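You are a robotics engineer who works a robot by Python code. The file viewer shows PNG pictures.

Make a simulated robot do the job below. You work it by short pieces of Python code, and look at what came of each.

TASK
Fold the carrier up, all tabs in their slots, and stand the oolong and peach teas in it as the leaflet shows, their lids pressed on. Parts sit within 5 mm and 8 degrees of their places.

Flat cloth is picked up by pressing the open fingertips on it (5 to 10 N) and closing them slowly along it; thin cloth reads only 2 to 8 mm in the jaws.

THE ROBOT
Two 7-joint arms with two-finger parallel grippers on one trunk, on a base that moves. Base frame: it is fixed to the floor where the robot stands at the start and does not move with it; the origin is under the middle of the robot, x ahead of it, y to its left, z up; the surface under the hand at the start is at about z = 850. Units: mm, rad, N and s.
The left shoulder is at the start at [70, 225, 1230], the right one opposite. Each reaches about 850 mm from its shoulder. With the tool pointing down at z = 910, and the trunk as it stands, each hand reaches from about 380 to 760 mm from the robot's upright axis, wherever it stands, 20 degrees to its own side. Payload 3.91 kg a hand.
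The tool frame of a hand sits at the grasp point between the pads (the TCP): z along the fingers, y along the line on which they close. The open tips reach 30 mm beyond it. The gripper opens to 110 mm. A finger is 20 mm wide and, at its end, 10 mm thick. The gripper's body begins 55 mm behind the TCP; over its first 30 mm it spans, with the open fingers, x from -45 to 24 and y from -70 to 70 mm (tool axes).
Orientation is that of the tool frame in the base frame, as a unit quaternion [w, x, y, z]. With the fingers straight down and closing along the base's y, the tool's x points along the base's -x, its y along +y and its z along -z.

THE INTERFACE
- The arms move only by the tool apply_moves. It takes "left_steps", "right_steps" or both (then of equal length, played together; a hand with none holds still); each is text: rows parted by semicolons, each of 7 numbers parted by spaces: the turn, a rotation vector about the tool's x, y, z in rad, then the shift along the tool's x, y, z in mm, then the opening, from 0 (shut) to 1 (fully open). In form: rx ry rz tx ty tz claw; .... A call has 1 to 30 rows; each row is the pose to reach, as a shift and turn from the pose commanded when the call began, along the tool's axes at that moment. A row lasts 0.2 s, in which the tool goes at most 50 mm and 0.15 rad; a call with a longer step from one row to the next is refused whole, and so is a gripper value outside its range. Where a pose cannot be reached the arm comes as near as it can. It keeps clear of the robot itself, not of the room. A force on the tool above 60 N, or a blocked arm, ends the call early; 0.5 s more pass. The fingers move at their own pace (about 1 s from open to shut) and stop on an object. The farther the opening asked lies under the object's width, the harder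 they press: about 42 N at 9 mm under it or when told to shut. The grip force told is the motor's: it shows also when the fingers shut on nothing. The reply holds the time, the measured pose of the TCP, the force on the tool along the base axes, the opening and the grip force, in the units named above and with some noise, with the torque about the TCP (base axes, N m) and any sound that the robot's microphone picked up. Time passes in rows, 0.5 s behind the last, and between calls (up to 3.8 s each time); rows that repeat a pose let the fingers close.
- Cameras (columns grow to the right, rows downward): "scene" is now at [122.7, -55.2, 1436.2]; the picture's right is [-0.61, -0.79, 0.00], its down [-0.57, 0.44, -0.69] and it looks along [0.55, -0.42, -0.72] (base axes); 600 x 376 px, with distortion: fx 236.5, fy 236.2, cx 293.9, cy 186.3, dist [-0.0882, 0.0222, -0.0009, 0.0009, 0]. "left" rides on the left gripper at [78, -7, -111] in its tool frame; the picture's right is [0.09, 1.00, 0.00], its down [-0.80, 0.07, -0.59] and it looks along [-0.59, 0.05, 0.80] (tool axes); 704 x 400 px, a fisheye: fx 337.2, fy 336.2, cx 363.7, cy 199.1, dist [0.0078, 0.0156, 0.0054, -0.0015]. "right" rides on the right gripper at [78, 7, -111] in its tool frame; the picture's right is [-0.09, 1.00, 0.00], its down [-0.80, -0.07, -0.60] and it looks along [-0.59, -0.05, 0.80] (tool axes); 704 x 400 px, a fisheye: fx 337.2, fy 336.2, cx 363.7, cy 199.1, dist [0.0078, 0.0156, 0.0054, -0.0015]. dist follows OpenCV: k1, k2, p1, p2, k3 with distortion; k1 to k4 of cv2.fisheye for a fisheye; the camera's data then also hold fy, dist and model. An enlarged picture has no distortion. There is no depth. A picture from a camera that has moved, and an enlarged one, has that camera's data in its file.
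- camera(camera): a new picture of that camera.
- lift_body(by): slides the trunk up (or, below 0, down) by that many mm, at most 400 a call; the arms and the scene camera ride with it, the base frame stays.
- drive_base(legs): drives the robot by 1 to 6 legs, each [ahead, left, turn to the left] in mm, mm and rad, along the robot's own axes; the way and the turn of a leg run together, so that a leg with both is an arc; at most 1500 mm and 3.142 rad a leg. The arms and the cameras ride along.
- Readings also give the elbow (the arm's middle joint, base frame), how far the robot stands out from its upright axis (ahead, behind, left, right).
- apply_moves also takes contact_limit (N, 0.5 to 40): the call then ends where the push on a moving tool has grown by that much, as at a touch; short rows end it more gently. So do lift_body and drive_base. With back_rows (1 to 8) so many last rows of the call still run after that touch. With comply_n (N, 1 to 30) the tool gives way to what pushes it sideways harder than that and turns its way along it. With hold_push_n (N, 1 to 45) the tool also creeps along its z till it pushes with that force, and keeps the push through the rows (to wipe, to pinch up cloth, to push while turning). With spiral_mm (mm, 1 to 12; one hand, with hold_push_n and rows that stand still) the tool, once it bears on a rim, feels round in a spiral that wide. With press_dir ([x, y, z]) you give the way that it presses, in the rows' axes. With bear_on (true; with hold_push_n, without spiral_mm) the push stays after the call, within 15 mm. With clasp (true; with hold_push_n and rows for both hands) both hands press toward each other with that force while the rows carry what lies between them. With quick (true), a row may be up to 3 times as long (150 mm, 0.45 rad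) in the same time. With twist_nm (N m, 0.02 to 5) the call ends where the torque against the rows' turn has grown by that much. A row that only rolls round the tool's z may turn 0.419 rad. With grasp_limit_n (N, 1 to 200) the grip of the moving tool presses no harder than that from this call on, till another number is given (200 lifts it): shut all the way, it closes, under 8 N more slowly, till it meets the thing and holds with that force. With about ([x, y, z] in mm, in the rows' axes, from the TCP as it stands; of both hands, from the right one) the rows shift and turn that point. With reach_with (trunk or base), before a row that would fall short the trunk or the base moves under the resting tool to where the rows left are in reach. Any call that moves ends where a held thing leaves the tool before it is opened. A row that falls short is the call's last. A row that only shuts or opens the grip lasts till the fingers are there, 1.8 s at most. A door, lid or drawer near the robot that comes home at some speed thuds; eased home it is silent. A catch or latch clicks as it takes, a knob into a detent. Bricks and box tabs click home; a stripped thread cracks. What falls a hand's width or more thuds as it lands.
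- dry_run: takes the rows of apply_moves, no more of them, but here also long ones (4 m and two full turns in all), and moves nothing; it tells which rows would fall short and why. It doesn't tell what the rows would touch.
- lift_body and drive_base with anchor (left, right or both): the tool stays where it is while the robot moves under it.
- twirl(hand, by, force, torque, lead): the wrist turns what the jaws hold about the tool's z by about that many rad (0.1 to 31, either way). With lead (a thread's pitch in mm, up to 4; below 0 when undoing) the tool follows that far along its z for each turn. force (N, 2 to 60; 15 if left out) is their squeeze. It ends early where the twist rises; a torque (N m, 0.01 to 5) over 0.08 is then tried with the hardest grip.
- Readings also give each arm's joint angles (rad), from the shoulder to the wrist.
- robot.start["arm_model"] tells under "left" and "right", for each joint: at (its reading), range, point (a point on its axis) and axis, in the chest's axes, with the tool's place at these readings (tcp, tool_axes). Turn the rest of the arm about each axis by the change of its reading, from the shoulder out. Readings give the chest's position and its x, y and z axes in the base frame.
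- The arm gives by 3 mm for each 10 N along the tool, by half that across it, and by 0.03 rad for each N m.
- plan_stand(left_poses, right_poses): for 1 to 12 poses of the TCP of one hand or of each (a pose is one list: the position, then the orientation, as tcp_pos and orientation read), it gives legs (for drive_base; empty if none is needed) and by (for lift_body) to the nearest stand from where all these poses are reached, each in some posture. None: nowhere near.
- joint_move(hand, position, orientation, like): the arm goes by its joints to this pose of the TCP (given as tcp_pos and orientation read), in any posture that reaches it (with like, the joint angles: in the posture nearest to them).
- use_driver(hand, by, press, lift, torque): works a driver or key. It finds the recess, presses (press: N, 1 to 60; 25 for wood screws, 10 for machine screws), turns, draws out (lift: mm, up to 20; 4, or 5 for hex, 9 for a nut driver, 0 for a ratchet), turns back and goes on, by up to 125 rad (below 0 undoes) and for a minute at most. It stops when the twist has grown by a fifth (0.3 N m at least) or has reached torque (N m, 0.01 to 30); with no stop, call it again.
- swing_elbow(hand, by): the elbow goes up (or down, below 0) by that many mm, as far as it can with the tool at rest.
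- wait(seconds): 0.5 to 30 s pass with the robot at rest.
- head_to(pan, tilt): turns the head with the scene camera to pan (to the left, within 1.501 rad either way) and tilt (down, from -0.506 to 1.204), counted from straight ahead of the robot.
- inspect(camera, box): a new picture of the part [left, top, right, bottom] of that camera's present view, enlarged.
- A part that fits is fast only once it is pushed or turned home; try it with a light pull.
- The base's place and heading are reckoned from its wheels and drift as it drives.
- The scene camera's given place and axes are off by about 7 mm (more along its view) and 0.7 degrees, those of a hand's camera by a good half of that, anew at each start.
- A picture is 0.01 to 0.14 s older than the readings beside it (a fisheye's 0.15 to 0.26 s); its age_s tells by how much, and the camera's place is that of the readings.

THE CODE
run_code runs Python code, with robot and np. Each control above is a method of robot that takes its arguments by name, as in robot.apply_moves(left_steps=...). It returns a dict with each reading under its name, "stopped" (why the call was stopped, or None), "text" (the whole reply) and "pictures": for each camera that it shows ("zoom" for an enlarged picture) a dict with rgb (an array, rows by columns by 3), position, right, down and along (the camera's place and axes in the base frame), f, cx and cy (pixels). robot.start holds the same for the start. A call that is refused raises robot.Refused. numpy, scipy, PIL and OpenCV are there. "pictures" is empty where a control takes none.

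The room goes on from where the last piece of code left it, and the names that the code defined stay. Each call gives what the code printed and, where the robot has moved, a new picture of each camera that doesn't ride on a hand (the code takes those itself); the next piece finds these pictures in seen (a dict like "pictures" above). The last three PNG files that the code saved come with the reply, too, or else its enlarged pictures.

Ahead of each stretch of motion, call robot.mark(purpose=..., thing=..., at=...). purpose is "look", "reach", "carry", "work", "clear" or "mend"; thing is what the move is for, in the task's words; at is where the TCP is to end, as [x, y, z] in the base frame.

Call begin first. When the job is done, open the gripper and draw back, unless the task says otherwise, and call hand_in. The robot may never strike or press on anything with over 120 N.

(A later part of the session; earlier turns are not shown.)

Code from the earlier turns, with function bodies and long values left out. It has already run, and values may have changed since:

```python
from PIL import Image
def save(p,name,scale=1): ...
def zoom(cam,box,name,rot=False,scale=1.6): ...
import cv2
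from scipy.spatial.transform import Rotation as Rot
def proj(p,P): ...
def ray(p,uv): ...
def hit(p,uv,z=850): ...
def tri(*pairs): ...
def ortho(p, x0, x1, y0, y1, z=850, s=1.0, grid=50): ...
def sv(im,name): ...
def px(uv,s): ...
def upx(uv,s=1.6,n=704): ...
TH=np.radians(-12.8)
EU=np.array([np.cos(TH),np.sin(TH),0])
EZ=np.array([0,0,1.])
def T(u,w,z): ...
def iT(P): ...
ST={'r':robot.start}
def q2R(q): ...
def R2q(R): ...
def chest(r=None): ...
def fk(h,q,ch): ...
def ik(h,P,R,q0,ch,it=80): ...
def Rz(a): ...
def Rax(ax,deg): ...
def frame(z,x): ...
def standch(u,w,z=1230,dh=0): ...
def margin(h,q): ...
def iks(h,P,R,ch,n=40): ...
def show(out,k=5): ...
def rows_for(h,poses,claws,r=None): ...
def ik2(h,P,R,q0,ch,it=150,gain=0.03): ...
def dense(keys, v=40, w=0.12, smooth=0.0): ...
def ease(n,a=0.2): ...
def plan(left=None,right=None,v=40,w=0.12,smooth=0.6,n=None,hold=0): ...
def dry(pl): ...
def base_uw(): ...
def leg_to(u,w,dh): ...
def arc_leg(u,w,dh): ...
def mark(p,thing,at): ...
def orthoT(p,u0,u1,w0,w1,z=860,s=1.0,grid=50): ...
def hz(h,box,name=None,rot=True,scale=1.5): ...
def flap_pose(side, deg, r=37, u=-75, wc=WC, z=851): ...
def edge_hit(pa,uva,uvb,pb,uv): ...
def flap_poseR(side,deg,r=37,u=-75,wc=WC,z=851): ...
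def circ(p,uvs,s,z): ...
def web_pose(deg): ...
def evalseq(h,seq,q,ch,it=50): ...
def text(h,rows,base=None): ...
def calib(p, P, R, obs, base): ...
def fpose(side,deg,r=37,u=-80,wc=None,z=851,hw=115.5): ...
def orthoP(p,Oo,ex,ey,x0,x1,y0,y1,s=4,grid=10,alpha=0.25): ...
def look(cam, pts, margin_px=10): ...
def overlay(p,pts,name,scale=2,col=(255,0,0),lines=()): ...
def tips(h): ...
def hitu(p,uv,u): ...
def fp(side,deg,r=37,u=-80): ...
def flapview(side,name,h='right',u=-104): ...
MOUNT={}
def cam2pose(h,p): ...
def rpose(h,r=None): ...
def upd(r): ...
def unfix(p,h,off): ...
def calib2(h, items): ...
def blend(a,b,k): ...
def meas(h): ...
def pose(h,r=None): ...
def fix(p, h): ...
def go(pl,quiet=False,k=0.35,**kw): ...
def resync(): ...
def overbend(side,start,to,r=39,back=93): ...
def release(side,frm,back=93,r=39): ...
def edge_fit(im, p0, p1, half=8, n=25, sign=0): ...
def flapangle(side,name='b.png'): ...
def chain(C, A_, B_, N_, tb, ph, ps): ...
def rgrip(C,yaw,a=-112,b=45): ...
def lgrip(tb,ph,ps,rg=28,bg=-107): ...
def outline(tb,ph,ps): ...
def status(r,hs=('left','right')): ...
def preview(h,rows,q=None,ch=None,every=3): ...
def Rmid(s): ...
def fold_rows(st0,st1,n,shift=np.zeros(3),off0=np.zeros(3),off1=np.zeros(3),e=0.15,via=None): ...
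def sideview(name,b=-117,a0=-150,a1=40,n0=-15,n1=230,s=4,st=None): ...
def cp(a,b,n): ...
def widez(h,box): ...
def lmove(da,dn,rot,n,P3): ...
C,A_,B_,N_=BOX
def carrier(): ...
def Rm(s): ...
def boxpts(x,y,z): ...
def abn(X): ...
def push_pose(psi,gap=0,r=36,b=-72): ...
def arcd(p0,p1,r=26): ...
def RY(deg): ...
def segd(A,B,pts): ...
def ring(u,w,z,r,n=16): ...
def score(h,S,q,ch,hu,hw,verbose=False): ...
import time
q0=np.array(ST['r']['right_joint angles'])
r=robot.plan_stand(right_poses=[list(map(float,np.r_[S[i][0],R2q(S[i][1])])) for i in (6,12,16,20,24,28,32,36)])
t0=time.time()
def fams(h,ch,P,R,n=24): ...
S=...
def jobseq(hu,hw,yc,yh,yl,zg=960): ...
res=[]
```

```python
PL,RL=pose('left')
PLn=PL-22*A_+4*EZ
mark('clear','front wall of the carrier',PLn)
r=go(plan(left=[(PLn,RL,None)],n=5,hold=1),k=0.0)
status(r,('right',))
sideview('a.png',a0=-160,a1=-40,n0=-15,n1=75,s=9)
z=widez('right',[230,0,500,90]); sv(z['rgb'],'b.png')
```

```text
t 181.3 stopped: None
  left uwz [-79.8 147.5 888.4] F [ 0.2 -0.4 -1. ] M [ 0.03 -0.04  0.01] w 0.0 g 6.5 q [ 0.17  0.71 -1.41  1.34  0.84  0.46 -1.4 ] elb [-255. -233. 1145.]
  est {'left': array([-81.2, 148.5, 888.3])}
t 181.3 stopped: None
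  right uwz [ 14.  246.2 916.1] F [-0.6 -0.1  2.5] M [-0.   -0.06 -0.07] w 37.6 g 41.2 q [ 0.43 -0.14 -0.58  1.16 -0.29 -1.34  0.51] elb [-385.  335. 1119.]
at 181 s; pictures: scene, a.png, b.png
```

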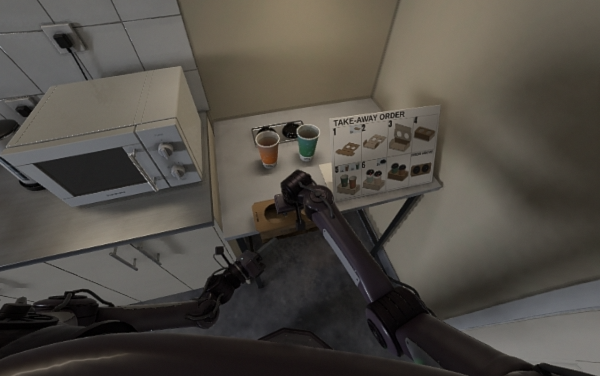

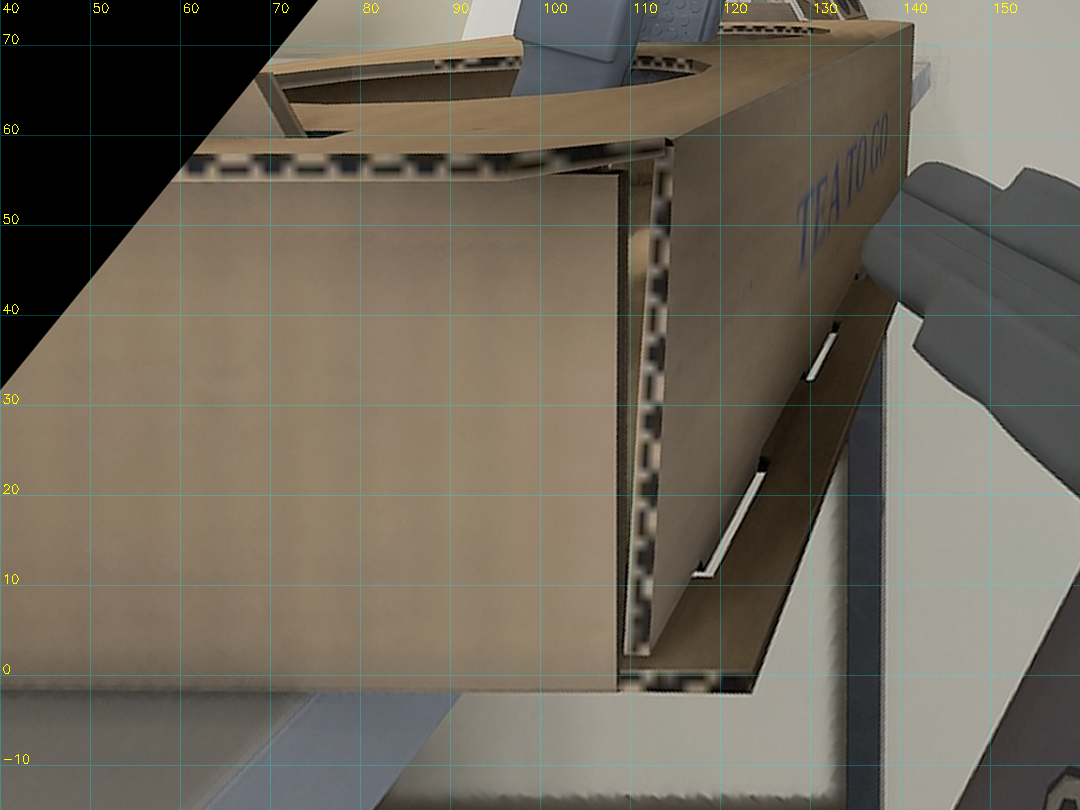

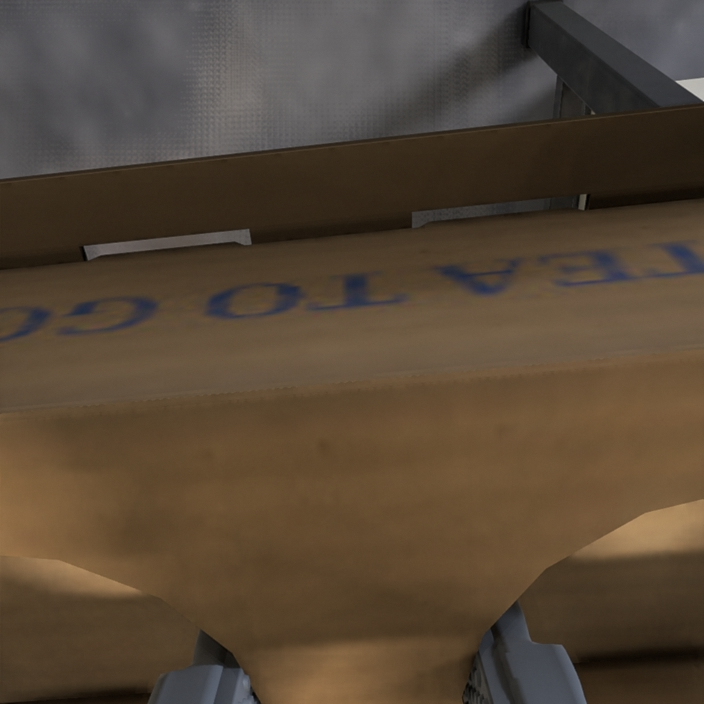

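```python
def standT(u,w,dh):
    return T(u,w,0),Rz(TH+np.radians(dh))
def cur_stand():
    x,y,hd=ST['r']['robot x, y, heading']; return np.array([x,y,0.]),Rz(hd)
def to_now(P,R,st,dz=0):
    o,Q=st; o0,Q0=cur_stand(); M=Q0@Q.T
    return o0+M@(P-o)-dz*EZ, M@R
def to_then(P,R,st,dz=0):
    o,Q=st; o0,Q0=cur_stand(); M=Q@Q0.T
    return o+M@(P-o0)+dz*EZ, M@R
STF=standT(-275,125,40); DZ=30
o0,Q0=cur_stand()
PL,RL=pose('left')
Ppark=o0+Q0@np.array([310,90,935.]); Rpark=Rz(np.radians(-22))@RL
print(iT(Ppark), iT(to_then(Ppark,Rpark,STF,DZ)[0]))
Pt,Rt=to_then(Ppark,Rpark,STF,DZ)
p=dict(robot.camera(camera='left')['pictures']['left']); Rc=Rt@MOUNT['left'][1]; p['position']=Pt+Rt@MOUNT['left'][0]; p['right'],p['down'],p['along']=Rc.T
print('cam',iT(p['position']))
for X in [(150,180,990),(150,290,990),(150,180,852),(297,214,983),(297,372,983),(480,238,870)]: print(X,proj(p,T(*X)).round())
pl=plan(left=[(Ppark,Rpark,None)],v=35); dry(pl); preview('left',pl['left'])
# right arm at the planned stand
def dryseq(h,seq,claw=0.5):
    rows=[(P,R,claw) for P,R in seq]
    r=robot.dry_run(**{h+'_steps':text(h,rows)}); print(r['text']); return r
PR,RR=pose('right')
from scipy.spatial.transform import Slerp
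def anchored(st_uwh,n=8,dz=0,P=None,R=None):
    (u0,w0),h0=base_uw(); out=[]
    P=PR if P is None else P; R=RR if R is None else R
    for f in np.linspace(0,1,n+1)[1:]:
        out.append(to_now(P,R,standT(u0+(st_uwh[0]-u0)*f,w0+(st_uwh[1]-w0)*f,h0+(st_uwh[2]-h0)*f),dz*f))
    return out
seq=anchored((-275,125,40),10,DZ)+[to_now(PR+f*135*EU,RR,STF,DZ) for f in (0.33,0.66,1)]
dryseq('right',seq)
```

```text
[-189.64  131.38  935.  ] [ -95.38 -143.21  965.  ]
cam [-176.03 -243.68 1008.06]
(150, 180, 990) [453. 153.]
(150, 290, 990) [471. 185.]
(150, 180, 852) [378. 191.]
(297, 214, 983) [428. 109.]
(297, 372, 983) [454. 153.]
(480, 238, 870) [367.  92.]
dry(5 rows): every row is in reach
0 [-97. 146. 895.] [ 0.17  0.74 -1.43  1.38  0.82  0.49 -1.41] e0.0 elb [-250. -243. 1148.] j5 [-234.  -72.  920.] j6 [-181.  -24.  896.]
3 [-174.  134.  928.] [ 0.23  0.93 -1.59  1.62  0.7   0.6  -1.52] e0.0 elb [-232. -281. 1189.] j5 [-248. -108.  962.] j6 [-209.  -53.  929.]
4 [-190.  131.  935.] [ 0.25  0.96 -1.62  1.66  0.67  0.63 -1.55] e0.0 elb [-229. -286. 1196.] j5 [-250. -113.  970.] j6 [-214.  -57.  936.]
every row is in reach
at 181 s; pictures: scene
```

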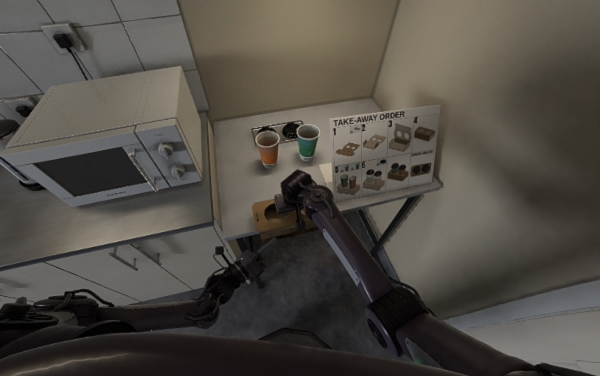

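```python
pre=anchored((-275,125,40),3,DZ)+[to_now(PR+135*EU,RR,STF,DZ)]
hu,hw=150,240
def tn(u,w,z,y): return to_now(T(u,w,z),RY(y),STF,DZ)
y=-70
A1=[tn(hu,hw,1020,-30),tn(297,372,1025,y),tn(297,372,960,y),tn(297,372,1032,y),tn(hu,hw-55,1032,y),tn(hu,hw-55,960,y),tn(hu,hw-55,1025,y),tn(297,214,1025,y),tn(297,214,960,y),tn(297,214,1032,y),tn(hu,hw+55,1032,y),tn(hu,hw+55,960,y),tn(hu,hw+55,1025,y),tn(300,240,1025,y),tn(480,238,883,y),tn(300,240,1030,y),tn(hu,hw-55,1030,y),tn(300,340,1030,y),tn(480,348,883,y),tn(300,340,1030,y),tn(hu,hw+55,1030,y)]
dryseq('right',pre+A1)
z1=zoom('scene',[190,215,350,376],'a.png',scale=2.4)
im=np.asarray(Image.open('a.png')).astype(float); sv(np.clip(255*(im/255)**0.5,0,255).astype(np.uint8),'a.png')
z2=zoom('scene',[340,170,460,300],'b.png',scale=2)
im=np.asarray(Image.open('b.png')).astype(float); sv(np.clip(255*(im/255)**0.5,0,255).astype(np.uint8),'b.png')
print(z1['rgb'].shape,z2['rgb'].shape)
```

```text
right hand would fall short: row 5, 6, 7, 8, 9, 10, 11, 12, 13, 14, 15, 16, 17, 18, 19, 20, 21, 22, 23, 24, 25 (row 5: joint 5, 7 at its end (1 is at the shoulder); short by 19.0 mm and 0.105 rad; another posture of the arm reaches the last pose; with reach_with the robot looks for a place from which the rows are in reach)
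(377, 600, 3) (377, 600, 3)
at 181 s; pictures: scene, a.png, b.png
```

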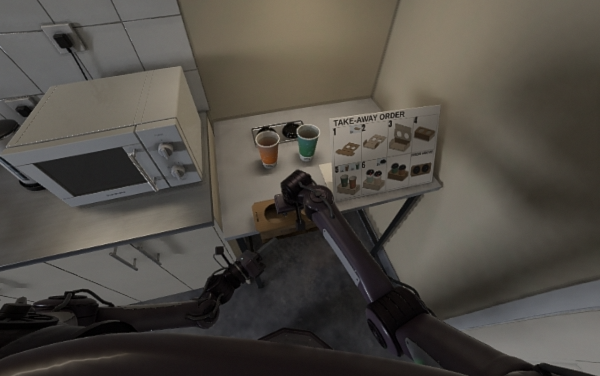

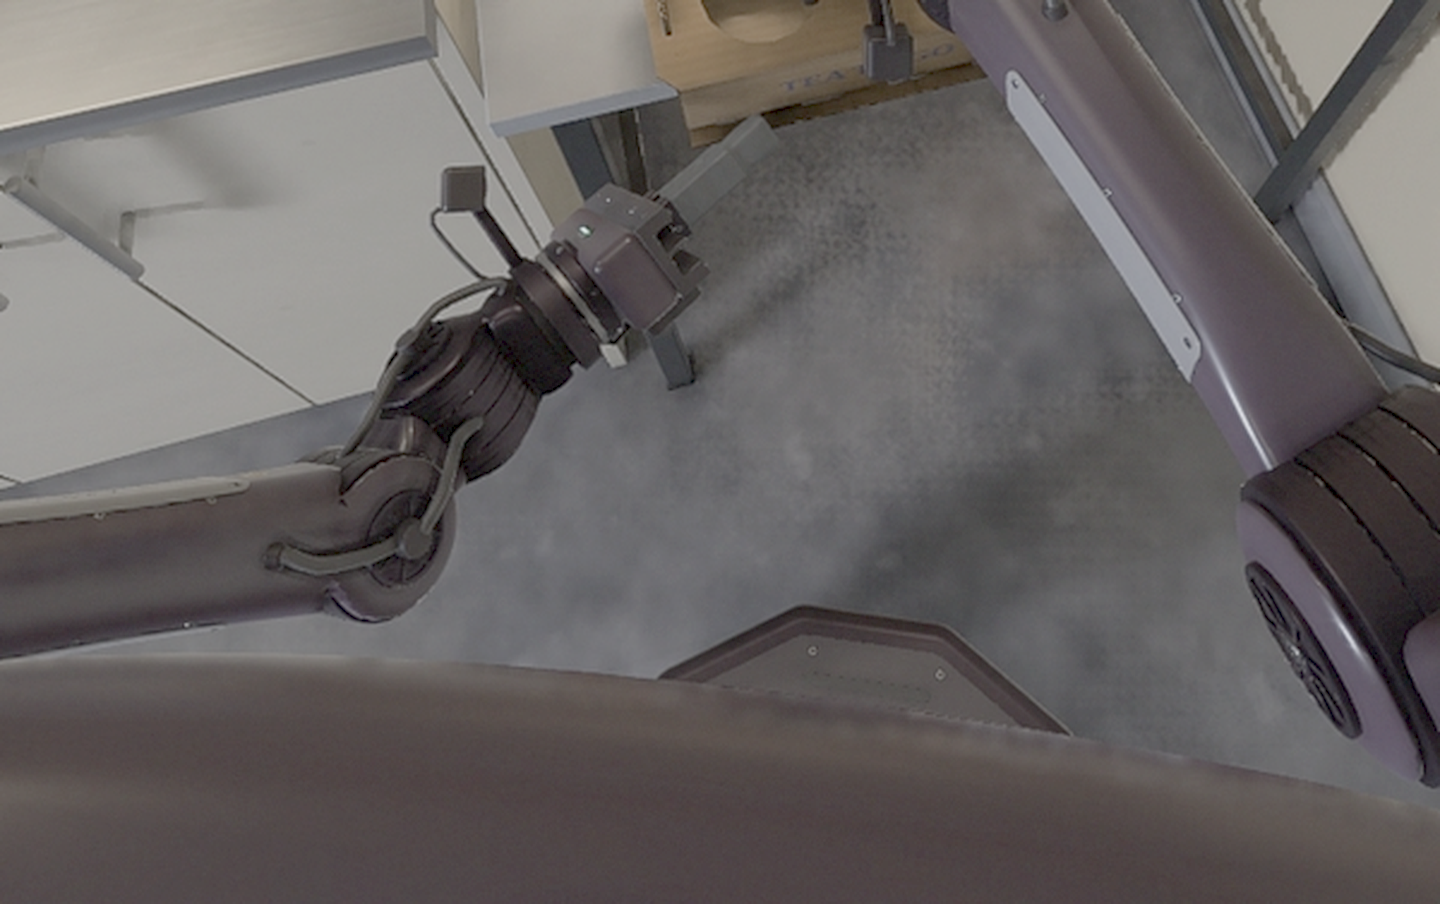

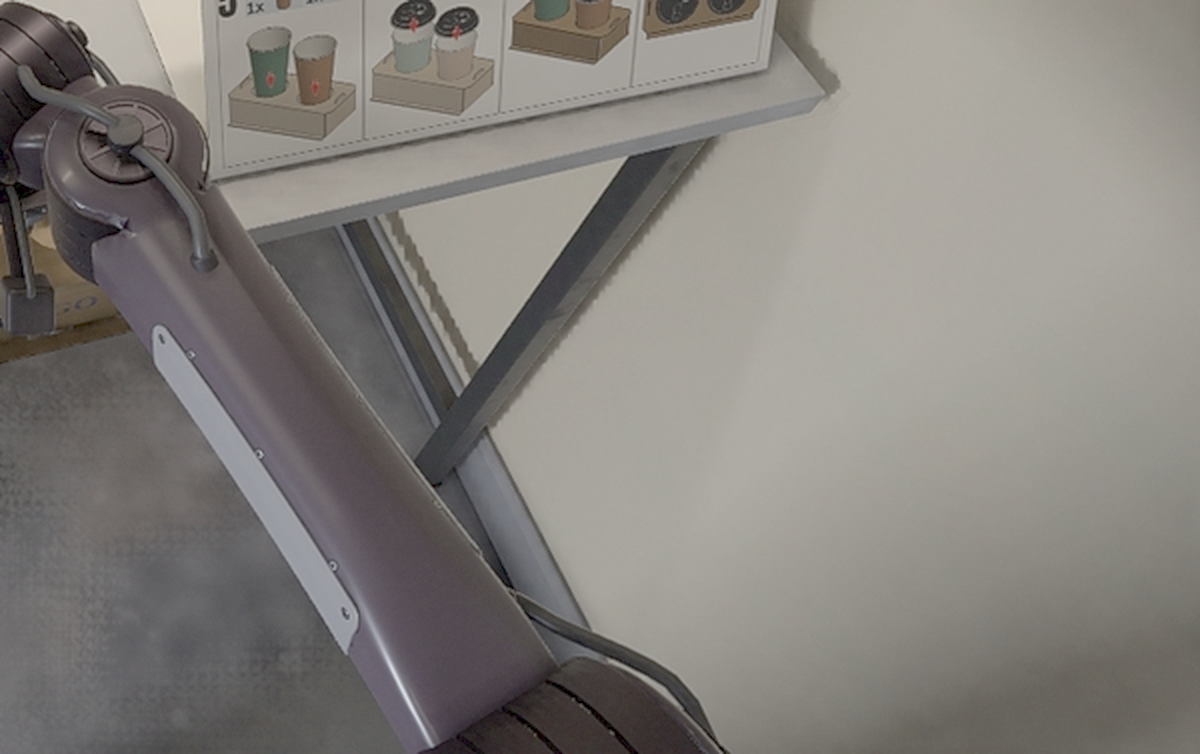

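```python
print('leg foot',iT(hit(z1,px((682,388),2.4),0)).round(), 'cab', iT(hit(z1,px((620,366),2.4),0)).round())
o0,Q0=cur_stand()
for zz in (150,250,350):
    print(zz,[ (Q0.T@(hit(z1,px(uv,2.4),zz)-o0)).round()[:2] for uv in [(660,678),(803,604),(948,626),(1072,733)]])
STM=(-410,125,40)
pre=anchored(STM,5,DZ)
for y in (-70,-50,-90,70):
    A1=[tn(hu,hw,1020,y*0.4),tn(297,372,1025,y),tn(297,372,960,y),tn(297,372,1032,y),tn(hu,hw-55,1032,y),tn(hu,hw-55,960,y),tn(hu,hw-55,1025,y),tn(297,214,1025,y),tn(297,214,960,y),tn(297,214,1032,y),tn(hu,hw+55,1032,y),tn(hu,hw+55,960,y),tn(hu,hw+55,1025,y),tn(300,240,1025,y),tn(480,238,883,y),tn(300,240,1030,y),tn(hu,hw-55,1030,y),tn(300,340,1030,y),tn(480,348,883,y),tn(300,340,1030,y),tn(hu,hw+55,1030,y)]
    r=dryseq('right',pre+A1)
print(r.keys())
```

```text
leg foot [37. 36.  0.] cab [ 82. -33.   0.]
150 [array([189., 206.]), array([266.,  78.]), array([265., -68.]), array([ 193., -190.])]
250 [array([185., 193.]), array([257.,  73.]), array([256., -62.]), array([ 189., -176.])]
350 [array([181., 179.]), array([248.,  68.]), array([246., -57.]), array([ 185., -162.])]
right hand would fall short: row 6, 7, 8, 9, 10, 11, 12, 13, 14, 15, 16, 17, 18, 19, 20, 21, 22, 23, 24, 26 (row 6: joint 5, 7 at its end (1 is at the shoulder); short by 17.0 mm and 0.087 rad; another posture of the arm reaches the last pose; with reach_with the robot looks for a place from which the rows are in reach)
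right hand would fall short: row 10, 11, 12, 13, 14, 15, 16, 17, 18, 19, 20, 21, 22, 23, 26 (row 10: joint 5, 7 at its end (1 is at the shoulder); short by 209.0 mm and 0.0 rad; another posture of the arm reaches the last pose; with reach_with the robot looks for a place from which the rows are in reach)
right hand would fall short: row 6, 7, 8, 9, 10, 11, 12, 13, 14, 15, 16, 17, 18, 19, 20, 21, 22, 23, 24, 26 (row 6: joint 5, 7 at its end (1 is at the shoulder); short by 28.0 mm and 0.175 rad; another posture of the arm reaches the last pose; with reach_with the robot looks for a place from which the rows are in reach)
every row is in reach
dict_keys(['stopped', 'text', 'every row is in reach', 'pictures'])
at 181 s; pictures: scene
```

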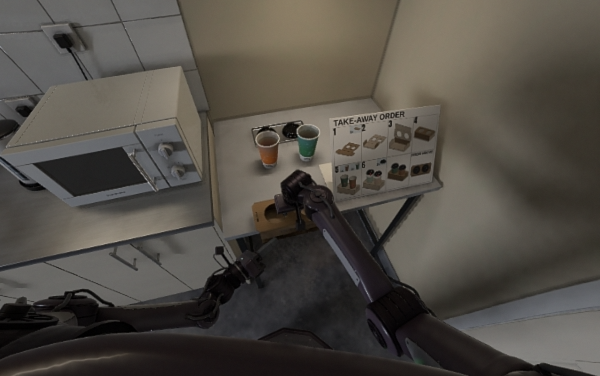

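```python
for a in (0.1,0.4,1.2,-0.4,-1.2):
    print(a, robot.dry_run(right_steps='0 0 %f 0 0 0 0.3'%a)['text'])
print('--- at the middle stand')
Pm,Rm=pre[-1]
for a in (-10,-30,-60,-90,30,60,90,120):
    print(a,end=' '); dryseq('right',pre+[(Pm,Rz(np.radians(a))@Rm)])
print('--- raised, upright')
for a in (0,-10,-30,-60,-90,30,60,90,120):
    print(a,end=' '); dryseq('right',pre+[tn(hu,hw,1020,0),tn(hu,hw,1020,a)])
ch=chest(); q=np.array(ST['r']['right_joint angles'])
for P,R in pre+[tn(hu,hw,1020,0)]:
    q,e,a,pts=ik2('right',P,R,q,ch,30); print(q.round(2),e)
```

```text
0.1 every row is in reach
0.4 every row is in reach
1.2 every row is in reach
-0.4 every row is in reach
-1.2 every row is in reach
--- at the middle stand
-10 every row is in reach
-30 every row is in reach
-60 every row is in reach
-90 every row is in reach
30 every row is in reach
60 every row is in reach
90 every row is in reach
120 every row is in reach
--- raised, upright
0 every row is in reach
-10 every row is in reach
-30 right hand would fall short: row 7 (row 7: joint 5, 7 at its end (1 is at the shoulder); short by 2.0 mm and 0.157 rad; another posture of the arm reaches the last pose; with reach_with the robot looks for a place from which the rows are in reach)
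-60 right hand would fall short: row 7 (row 7: joint 5, 7 at its end (1 is at the shoulder); short by 2.0 mm and 0.681 rad; another posture of the arm reaches the last pose; with reach_with the robot looks for a place from which the rows are in reach)
-90 right hand would fall short: row 7 (row 7: joint 5, 7 at its end (1 is at the shoulder); short by 2.0 mm and 1.204 rad; another posture of the arm reaches the last pose; with reach_with the robot looks for a place from which the rows are in reach)
30 every row is in reach
60 every row is in reach
90 every row is in reach
120 every row is in reach
[ 0.23  0.03 -0.41  1.43 -0.31 -1.39  0.56] 7.606452146909833e-09
[-0.    0.12 -0.21  1.68 -0.32 -1.41  0.6 ] 1.9419018280719617e-09
[-0.26  0.13  0.03  1.87 -0.33 -1.37  0.62] 3.1565214620047376e-09
[-0.49  0.05  0.27  2.02 -0.37 -1.29  0.66] 3.178529224988086e-08
[-0.7  -0.07  0.48  2.11 -0.47 -1.17  0.78] 6.64459197288873e-07
[-0.32 -0.39  0.71  2.32 -0.25 -1.83  0.14] 7.80756929865211e-06
at 181 s; pictures: scene
```

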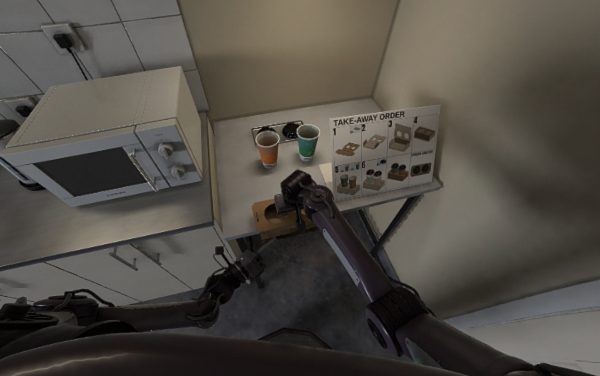

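```python
def drytxt(h,seq,claw=0.5):
    return robot.dry_run(**{h+'_steps':text(h,[(P,R,claw) for P,R in seq])})['text']
def keysR(y):
    return [(hu,hw,955,y*0.15),(hu+10,hw+10,985,y*0.8),(200,290,1020,y),(297,372,1025,y),(297,372,960,y),(297,372,1032,y),(hu,hw-55,1032,y),(hu,hw-55,960,y),(hu,hw-55,1025,y),(297,214,1025,y),(297,214,960,y),(297,214,1032,y),(hu,hw+55,1032,y),(hu,hw+55,960,y),(hu,hw+55,1025,y),(300,240,1025,y),(480,238,883,y),(300,240,1030,y),(hu,hw-55,1030,y),(300,340,1030,y),(480,348,883,y),(300,340,1030,y),(hu,hw+55,1030,y)]
pre=anchored(STM,4,DZ)
for y in (-70,-90,-110,70,90,110):
    print(y,drytxt('right',pre+[tn(*k) for k in keysR(y)])[:260])
y=-90
K=keysR(y)
for i in (1,2,3,6,12,16):
    seq=pre+[tn(*k) for k in K[:i+1]]; P,R=seq[-1]
    t=drytxt('right',seq+[(P,R@Rz(1.5)),(P,R@Rz(3.0))]); print(K[i],t[:170])
```

```text
-70 right hand would fall short: row 6, 7, 8, 9, 10, 11, 12, 13, 14, 15, 16, 17, 18, 19, 20, 21, 22, 23, 24, 25, 26, 27 (row 6: joint 5, 7 at its end (1 is at the shoulder); short by 17.0 mm and 0.384 rad; another posture of the arm reaches the last pose; with rea
-90 right hand would fall short: row 6, 7, 8, 9, 10, 11, 12, 13, 14, 15, 16, 17, 18, 19, 20, 21, 22, 23, 24, 25, 27 (row 6: joint 5, 7 at its end (1 is at the shoulder); short by 22.0 mm and 0.663 rad; another posture of the arm reaches the last pose; with reach_w
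-110 right hand would fall short: row 6, 7, 8, 9, 10, 11, 12, 13, 14, 15, 16, 17, 18, 19, 20, 21, 22, 23, 24, 25, 27 (row 6: joint 5, 7 at its end (1 is at the shoulder); short by 25.0 mm and 0.908 rad; another posture of the arm reaches the last pose; with reach_w
70 every row is in reach
90 every row is in reach
110 every row is in reach
(160, 250, 985, -72.0) right hand would fall short: row 6, 7, 8 (row 6: joint 5, 7 at its end (1 is at the shoulder); short by 22.0 mm and 0.663 rad; another posture of the arm reaches the last
(200, 290, 1020, -90) right hand would fall short: row 6, 7, 8, 9 (row 6: joint 5, 7 at its end (1 is at the shoulder); short by 22.0 mm and 0.663 rad; another posture of the arm reaches the l
(297, 372, 1025, -90) right hand would fall short: row 6, 7, 8, 9, 10 (row 6: joint 5, 7 at its end (1 is at the shoulder); short by 22.0 mm and 0.663 rad; another posture of the arm reaches t
(150, 185, 1032, -90) right hand would fall short: row 6, 7, 8, 9, 10, 11, 12, 13 (row 6: joint 5, 7 at its end (1 is at the shoulder); short by 22.0 mm and 0.663 rad; another posture of the a
(150, 295, 1032, -90) right hand would fall short: row 6, 7, 8, 9, 10, 11, 12, 13, 14, 15, 16, 17, 18, 19 (row 6: joint 5, 7 at its end (1 is at the shoulder); short by 22.0 mm and 0.663 rad; 
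(480, 238, 883, -90) right hand would fall short: row 6, 7, 8, 9, 10, 11, 12, 13, 14, 15, 16, 17, 18, 19, 20, 21, 22, 23 (row 6: joint 5, 7 at its end (1 is at the shoulder); short by 22.0 mm
at 181 s; pictures: scene
```

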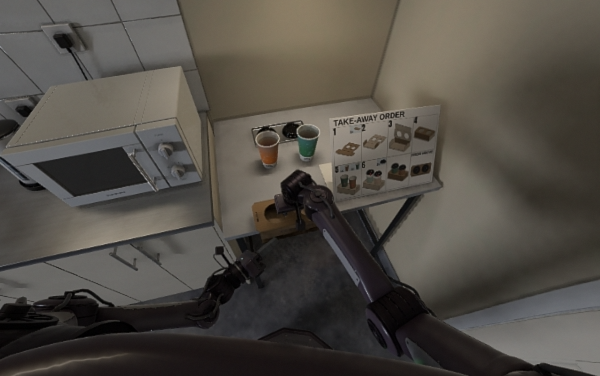

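```python
for DZ in (0,-60):
  for st in [(-275,125,40),(-270,140,32)]:
    STF=standT(*st)
    pre=anchored(st,5,DZ)+[to_now(PR+135*EU,RR,STF,DZ)]
    for y in (60,90,120):
        print(DZ,st,y,drytxt('right',pre+[tn(*k) for k in keysR(y)])[:200])
```

```text
0 (-275, 125, 40) 60 every row is in reach
0 (-275, 125, 40) 90 every row is in reach
0 (-275, 125, 40) 120 every row is in reach
0 (-270, 140, 32) 60 every row is in reach
0 (-270, 140, 32) 90 every row is in reach
0 (-270, 140, 32) 120 every row is in reach
-60 (-275, 125, 40) 60 right hand would fall short: row 5, 6, 8, 9, 10, 11, 12, 13, 14, 15, 23, 24, 27 (row 5: joint 4 at its end (1 is at the shoulder); short by 67.0 mm and 0.14 rad; another posture of the arm reaches the
-60 (-275, 125, 40) 90 right hand would fall short: row 5, 6, 8, 9, 10, 11, 12, 13, 14, 15, 23, 24, 27 (row 5: joint 4 at its end (1 is at the shoulder); short by 67.0 mm and 0.14 rad; another posture of the arm reaches the
-60 (-275, 125, 40) 120 right hand would fall short: row 5, 6, 8, 9, 10, 11, 12, 13, 14, 15, 16, 19, 23, 24, 27 (row 5: joint 4 at its end (1 is at the shoulder); short by 67.0 mm and 0.14 rad; another posture of the arm rea
-60 (-270, 140, 32) 60 right hand would fall short: row 5, 23, 24, 27, 28 (row 5: joint 4 at its end (1 is at the shoulder); short by 16.0 mm and 0.035 rad; another posture of the arm reaches the last pose; with reach_with 
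-60 (-270, 140, 32) 90 right hand would fall short: row 5, 23, 24, 27, 28 (row 5: joint 4 at its end (1 is at the shoulder); short by 16.0 mm and 0.035 rad; another posture of the arm reaches the last pose; with reach_with 
-60 (-270, 140, 32) 120 right hand would fall short: row 5, 23, 24, 27, 28 (row 5: joint 4 at its end (1 is at the shoulder); short by 16.0 mm and 0.035 rad; another posture of the arm reaches the last pose; with reach_with
at 181 s; pictures: scene
```

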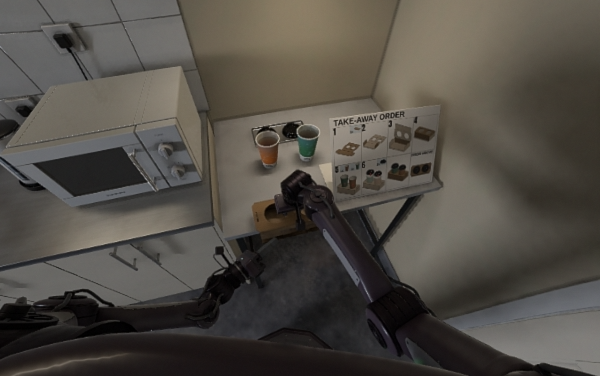

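```python
DZ=0; st=(-272,132,36); STF=standT(*st)
pre=anchored(st,5,DZ)+[to_now(PR+135*EU,RR,STF,DZ)]
for du in (0,15,30):
    K=[(k[0]+(du if k[0]>400 else 0),)+k[1:] for k in keysR(90)]
    print(du,drytxt('right',pre+[tn(*k) for k in K])[:200])
o0,Q0=cur_stand(); PL,RL=pose('left'); PR,RR=pose('right')
Ppark=o0+Q0@np.array([295,100,965.]); Rpark=Rz(np.radians(-24))@RL
Pt,Rt=to_then(Ppark,Rpark,STF,DZ)
p=dict(p); Rc=Rt@MOUNT['left'][1]; p['position']=Pt+Rt@MOUNT['left'][0]; p['right'],p['down'],p['along']=Rc.T
print('tcp',iT(Pt).round(),'cam',iT(p['position']).round())
for X in [(150,185,990),(150,295,990),(150,180,852),(297,214,983),(297,372,983),(480,238,870)]: print(X,proj(p,T(*X)).round())
pl=plan(left=[(Ppark,Rpark,None)],right=[(PR+5*EZ,RR,None)],v=30,hold=1); dry(pl)
```

```text
0 every row is in reach
15 every row is in reach
30 right hand would fall short: row 23, 27 (row 23: joint 3 at its end (1 is at the shoulder); short by 17.0 mm and 0.0 rad; another posture of the arm reaches the last pose; with reach_with the robot lo
tcp [ -92. -122.  965.] cam [-162. -231. 1008.]
(150, 185, 990) [438. 125.]
(150, 295, 990) [457. 157.]
(150, 180, 852) [360. 165.]
(297, 214, 983) [410.  79.]
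(297, 372, 983) [437. 123.]
(480, 238, 870) [346.  62.]
dry(7 rows): every row is in reach
at 181 s; pictures: scene
```

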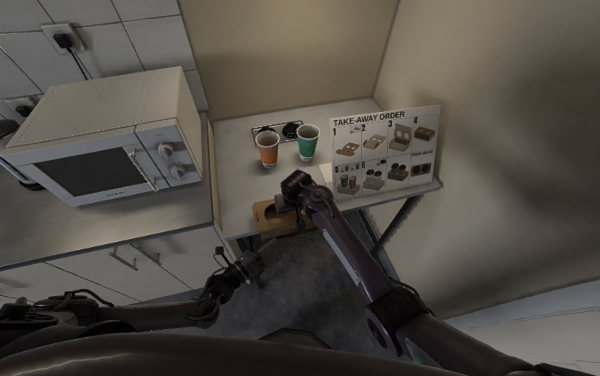

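```python
mark('clear','front wall of the carrier',Ppark)
r=go(pl,k=0.2)
z=widez('right',[200,0,530,200]); sv(z['rgb'],'b.png')
z=look('scene',[cp(a,b,n) for a in (-125,10) for b in (-135,135) for n in (0,70)],5); sv(cv2.resize(np.asarray(z['rgb']).astype(np.uint8),None,fx=2,fy=2,interpolation=cv2.INTER_CUBIC),'a.png')
pl_=robot.camera(camera='left')['pictures']['left']; sv(np.asarray(pl_['rgb']).astype(np.uint8),'c.png')
```

```text
t 183.0 stopped: None
  left uwz [-200.1  117.4  964.8] F [-0.7 -0.5  0.2] M [ 0.    0.01 -0.02] w 0.0 g 6.6 q [ 0.28  1.09 -1.66  1.81  0.64  0.62 -1.59] elb [-228. -303. 1228.]
  right uwz [ 14.  248.3 919.5] F [-0.2  0.  -0.3] M [-0.01  0.    0.  ] w 37.6 g 41.1 q [ 0.43 -0.14 -0.58  1.17 -0.29 -1.35  0.51] elb [-385.  335. 1119.]
  est {'left': array([-199.8,  116.7,  965.1]), 'right': array([ 14.9, 246.3, 920.2])}
at 183 s; pictures: scene, b.png, a.png, c.png
```

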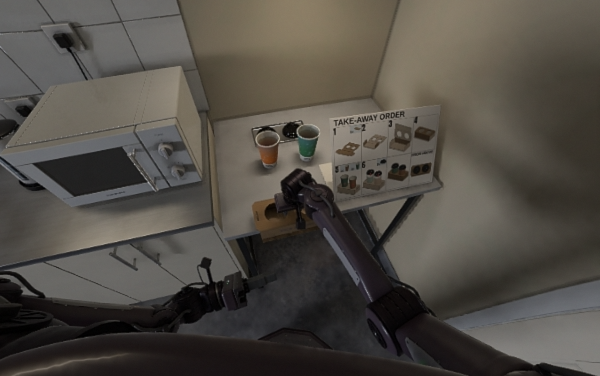

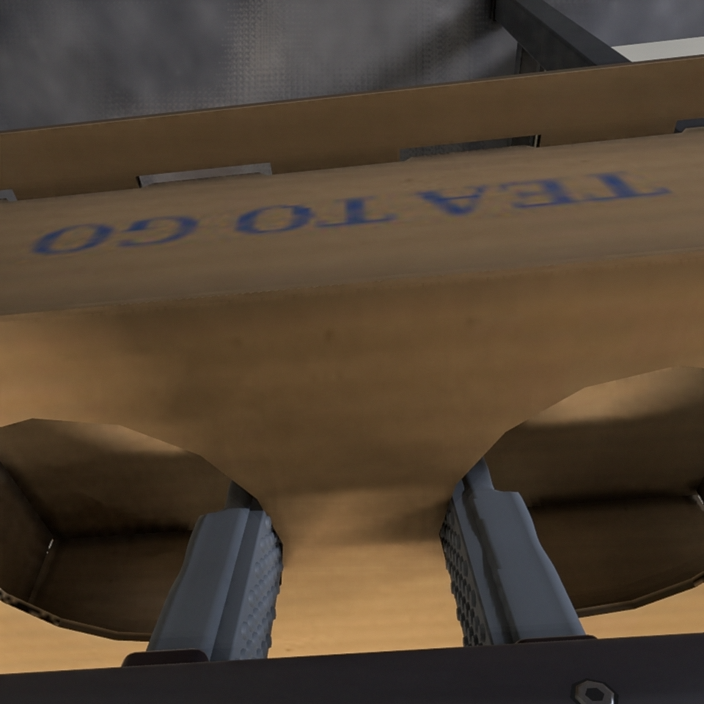

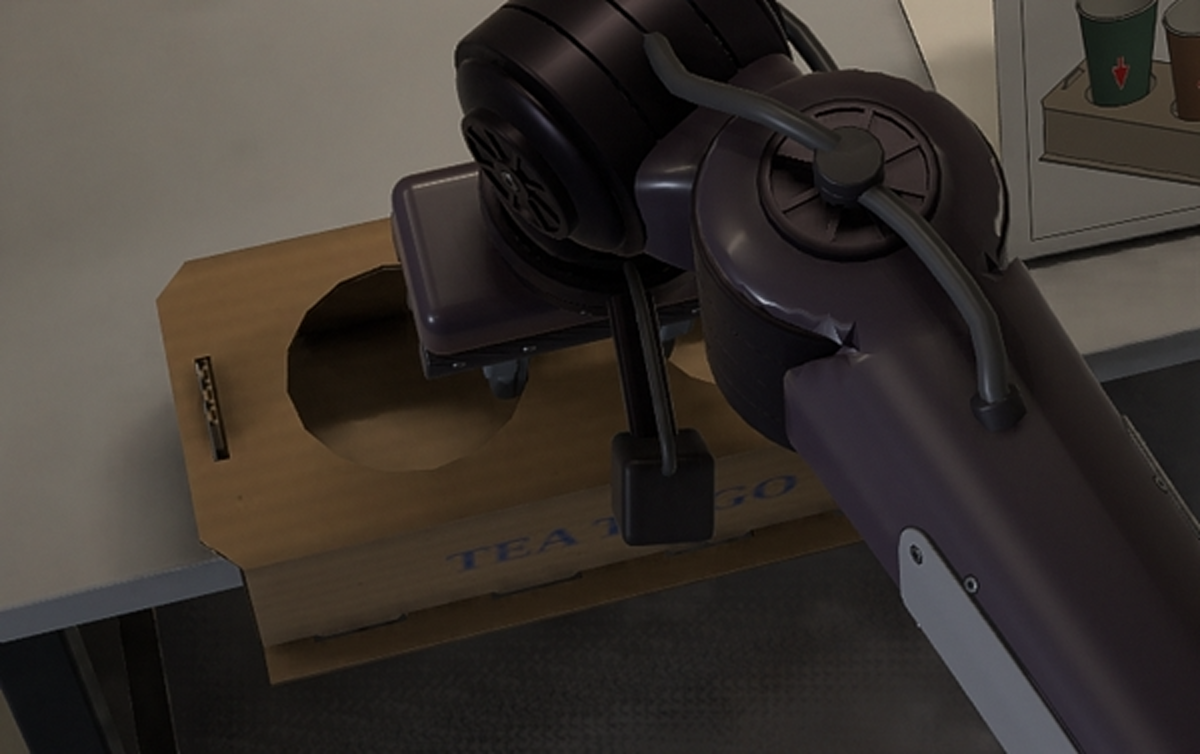

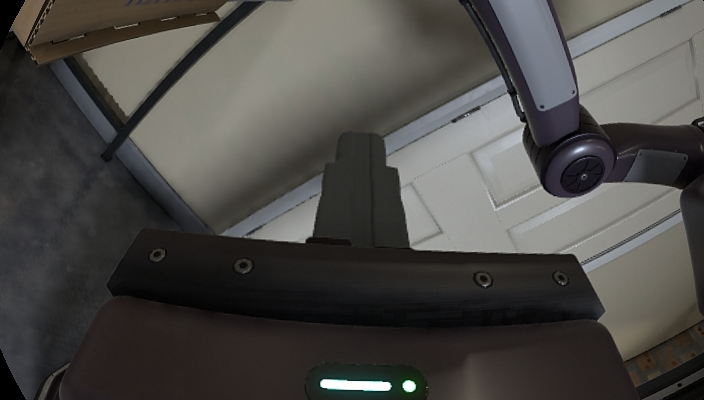

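```python
z=hz('left',[15,0,135,70],'a.png',rot=False,scale=1.6)
z=hz('left',[110,0,235,50],'b.png',rot=False,scale=1.6)
print(arc_leg(*st))
```

```text
[243.22859671723384, -64.59975484467239, 1.0109163864626844]
at 183 s; pictures: a.png, b.png
```

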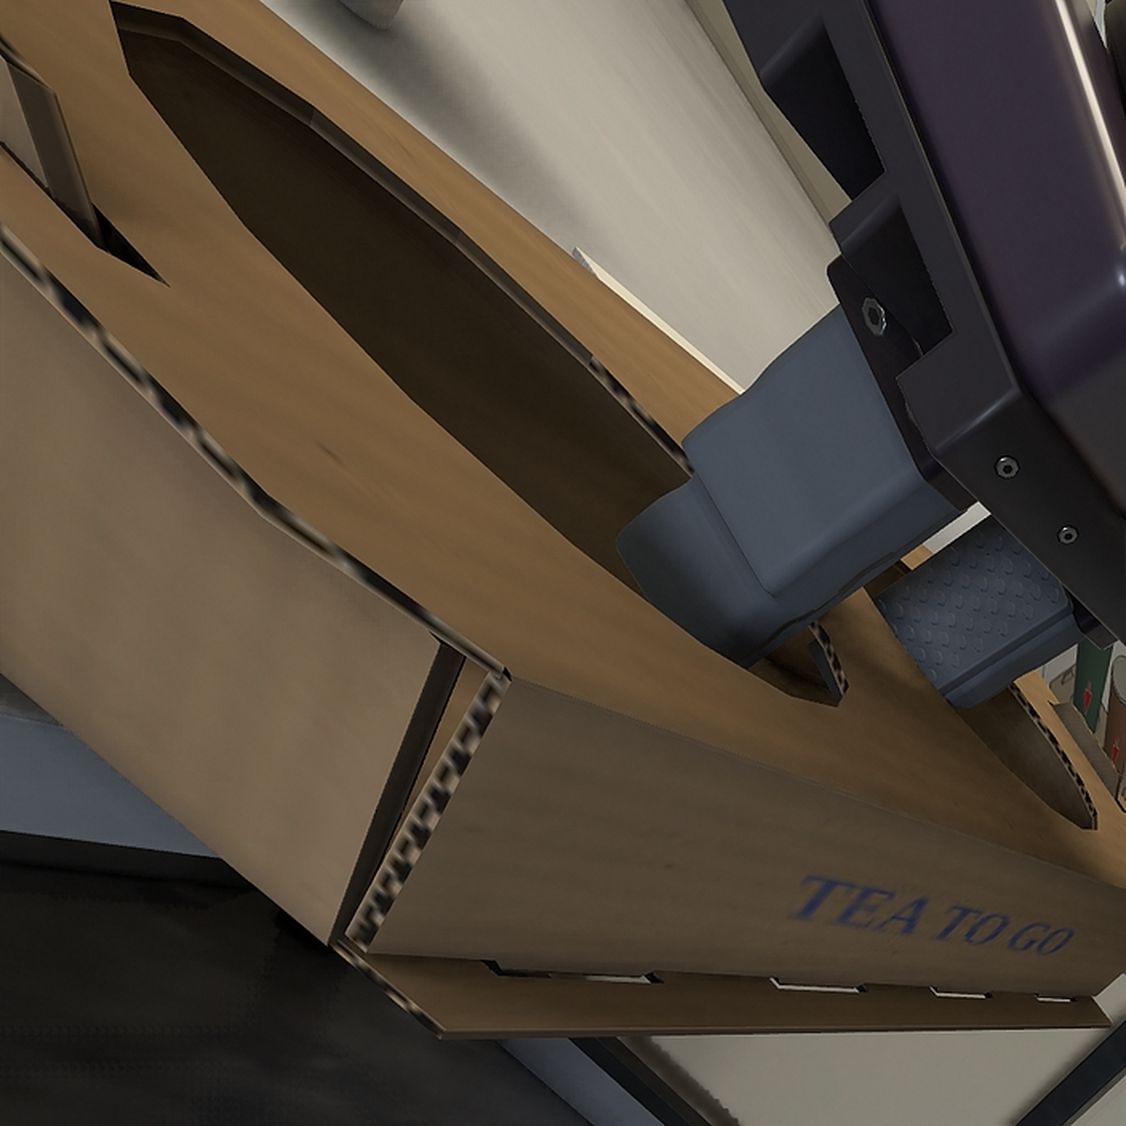

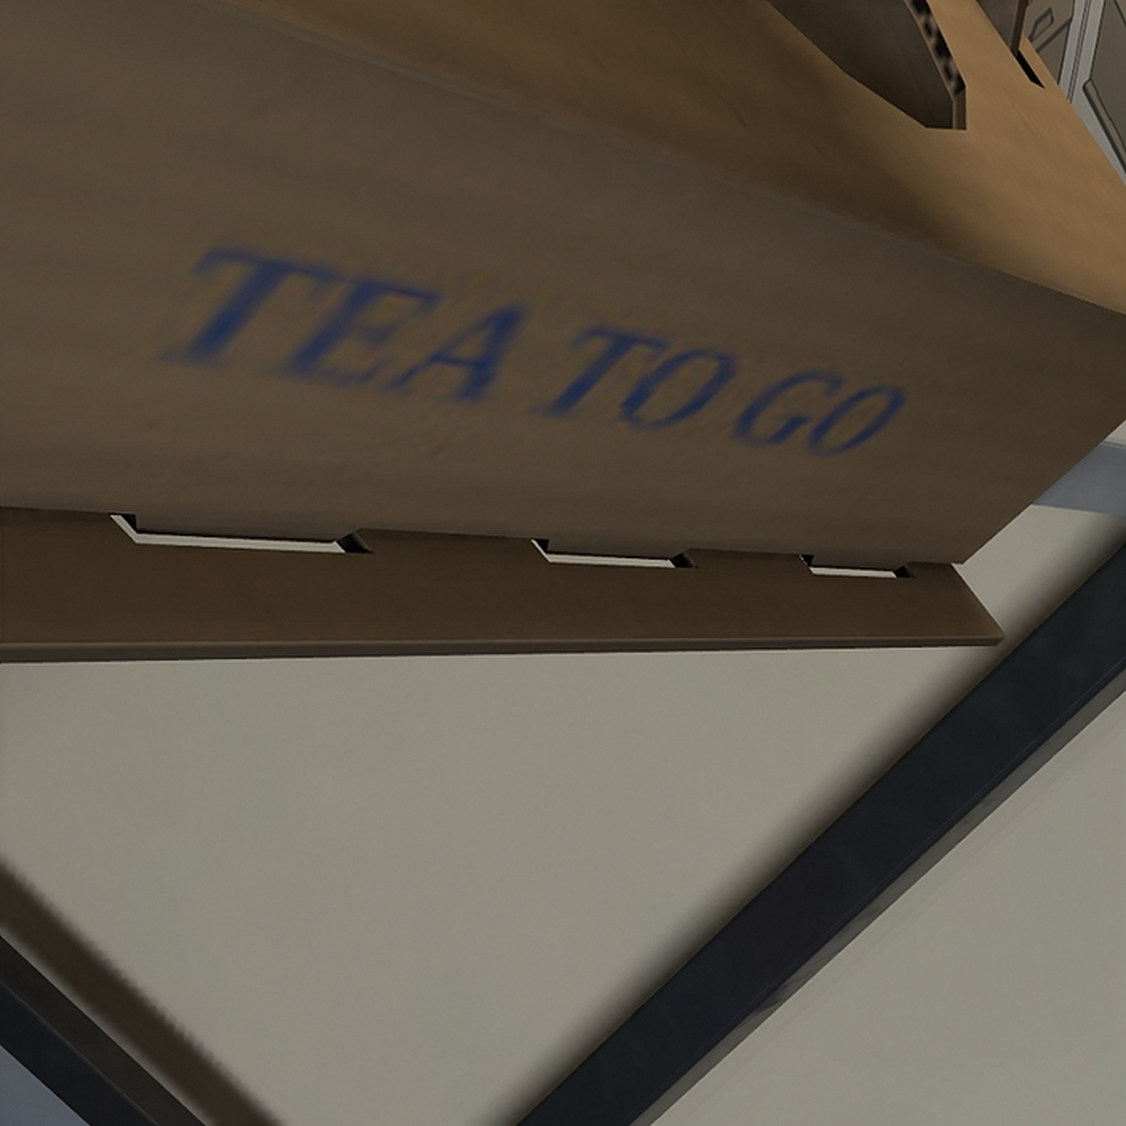

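```python
PR0,RR0=pose('right')
mark('carry','folded carrier',PR0+135*EU)
r=upd(robot.drive_base(legs=[arc_leg(*st)],anchor='right')); resync(); status(r); print(base_uw(), r['chest position'], r['stands out'])
print('rot off',np.degrees(Rot.from_matrix(pose('right')[1]@RR0.T).as_rotvec()).round(2))
```

```text
t 191.9 stopped: None
  left uwz [ -93.3 -122.   966.3] F [ 0.2  0.4 -0.3] M [-0.01  0.02  0.01] w 0.0 g 6.9 q [ 0.28  1.09 -1.66  1.8   0.64  0.62 -1.58] elb [-467. -318. 1228.]
  right uwz [ 17.4 243.5 921. ] F [0.3 0.4 0.4] M [ 0.08 -0.03 -0.02] w 37.6 g 40.7 q [-1.13  0.79 -0.26  2.4   0.4  -1.08  1.1 ] elb [-102.  552. 1271.]
(array([-267.05,  133.07]), np.float64(36.52045271841608)) [27.8, -54.0, 1379.5] [319.0, 265.0, 551.0, 513.0]
rot off [0.14 0.03 0.86]
at 192 s; pictures: scene
```

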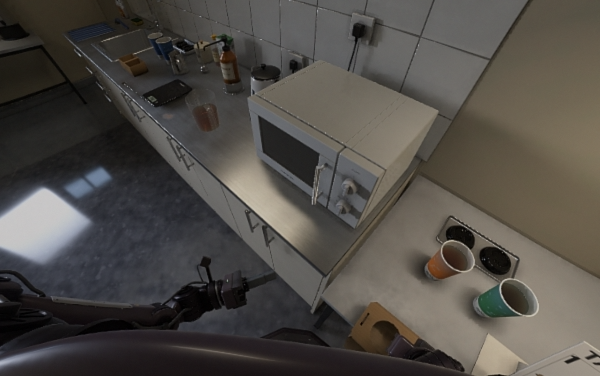

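```python
mark('look','carrier, teas and lids',pose('right')[0])
r=upd(robot.head_to(pan=-0.86,tilt=0.95))
ps=robot.camera(camera='scene')['pictures']['scene']; print(iT(ps['position']))
zs=look('scene',[T(u,w,z) for u in (0,560) for w in (100,430) for z in (850,990)],3)
sv(cv2.resize(np.asarray(zs['rgb']).astype(np.uint8),None,fx=2,fy=2,interpolation=cv2.INTER_CUBIC),'a.png')
sv(orthoT(zs,-50,650,-50,550,z=850,s=1.5),'b.png')
pl_=robot.camera(camera='left')['pictures']['left']; sv(np.asarray(pl_['rgb']).astype(np.uint8),'c.png')
```

```text
[-152.05  119.76 1573.8 ]
at 194 s; pictures: scene, a.png, b.png, c.png
```

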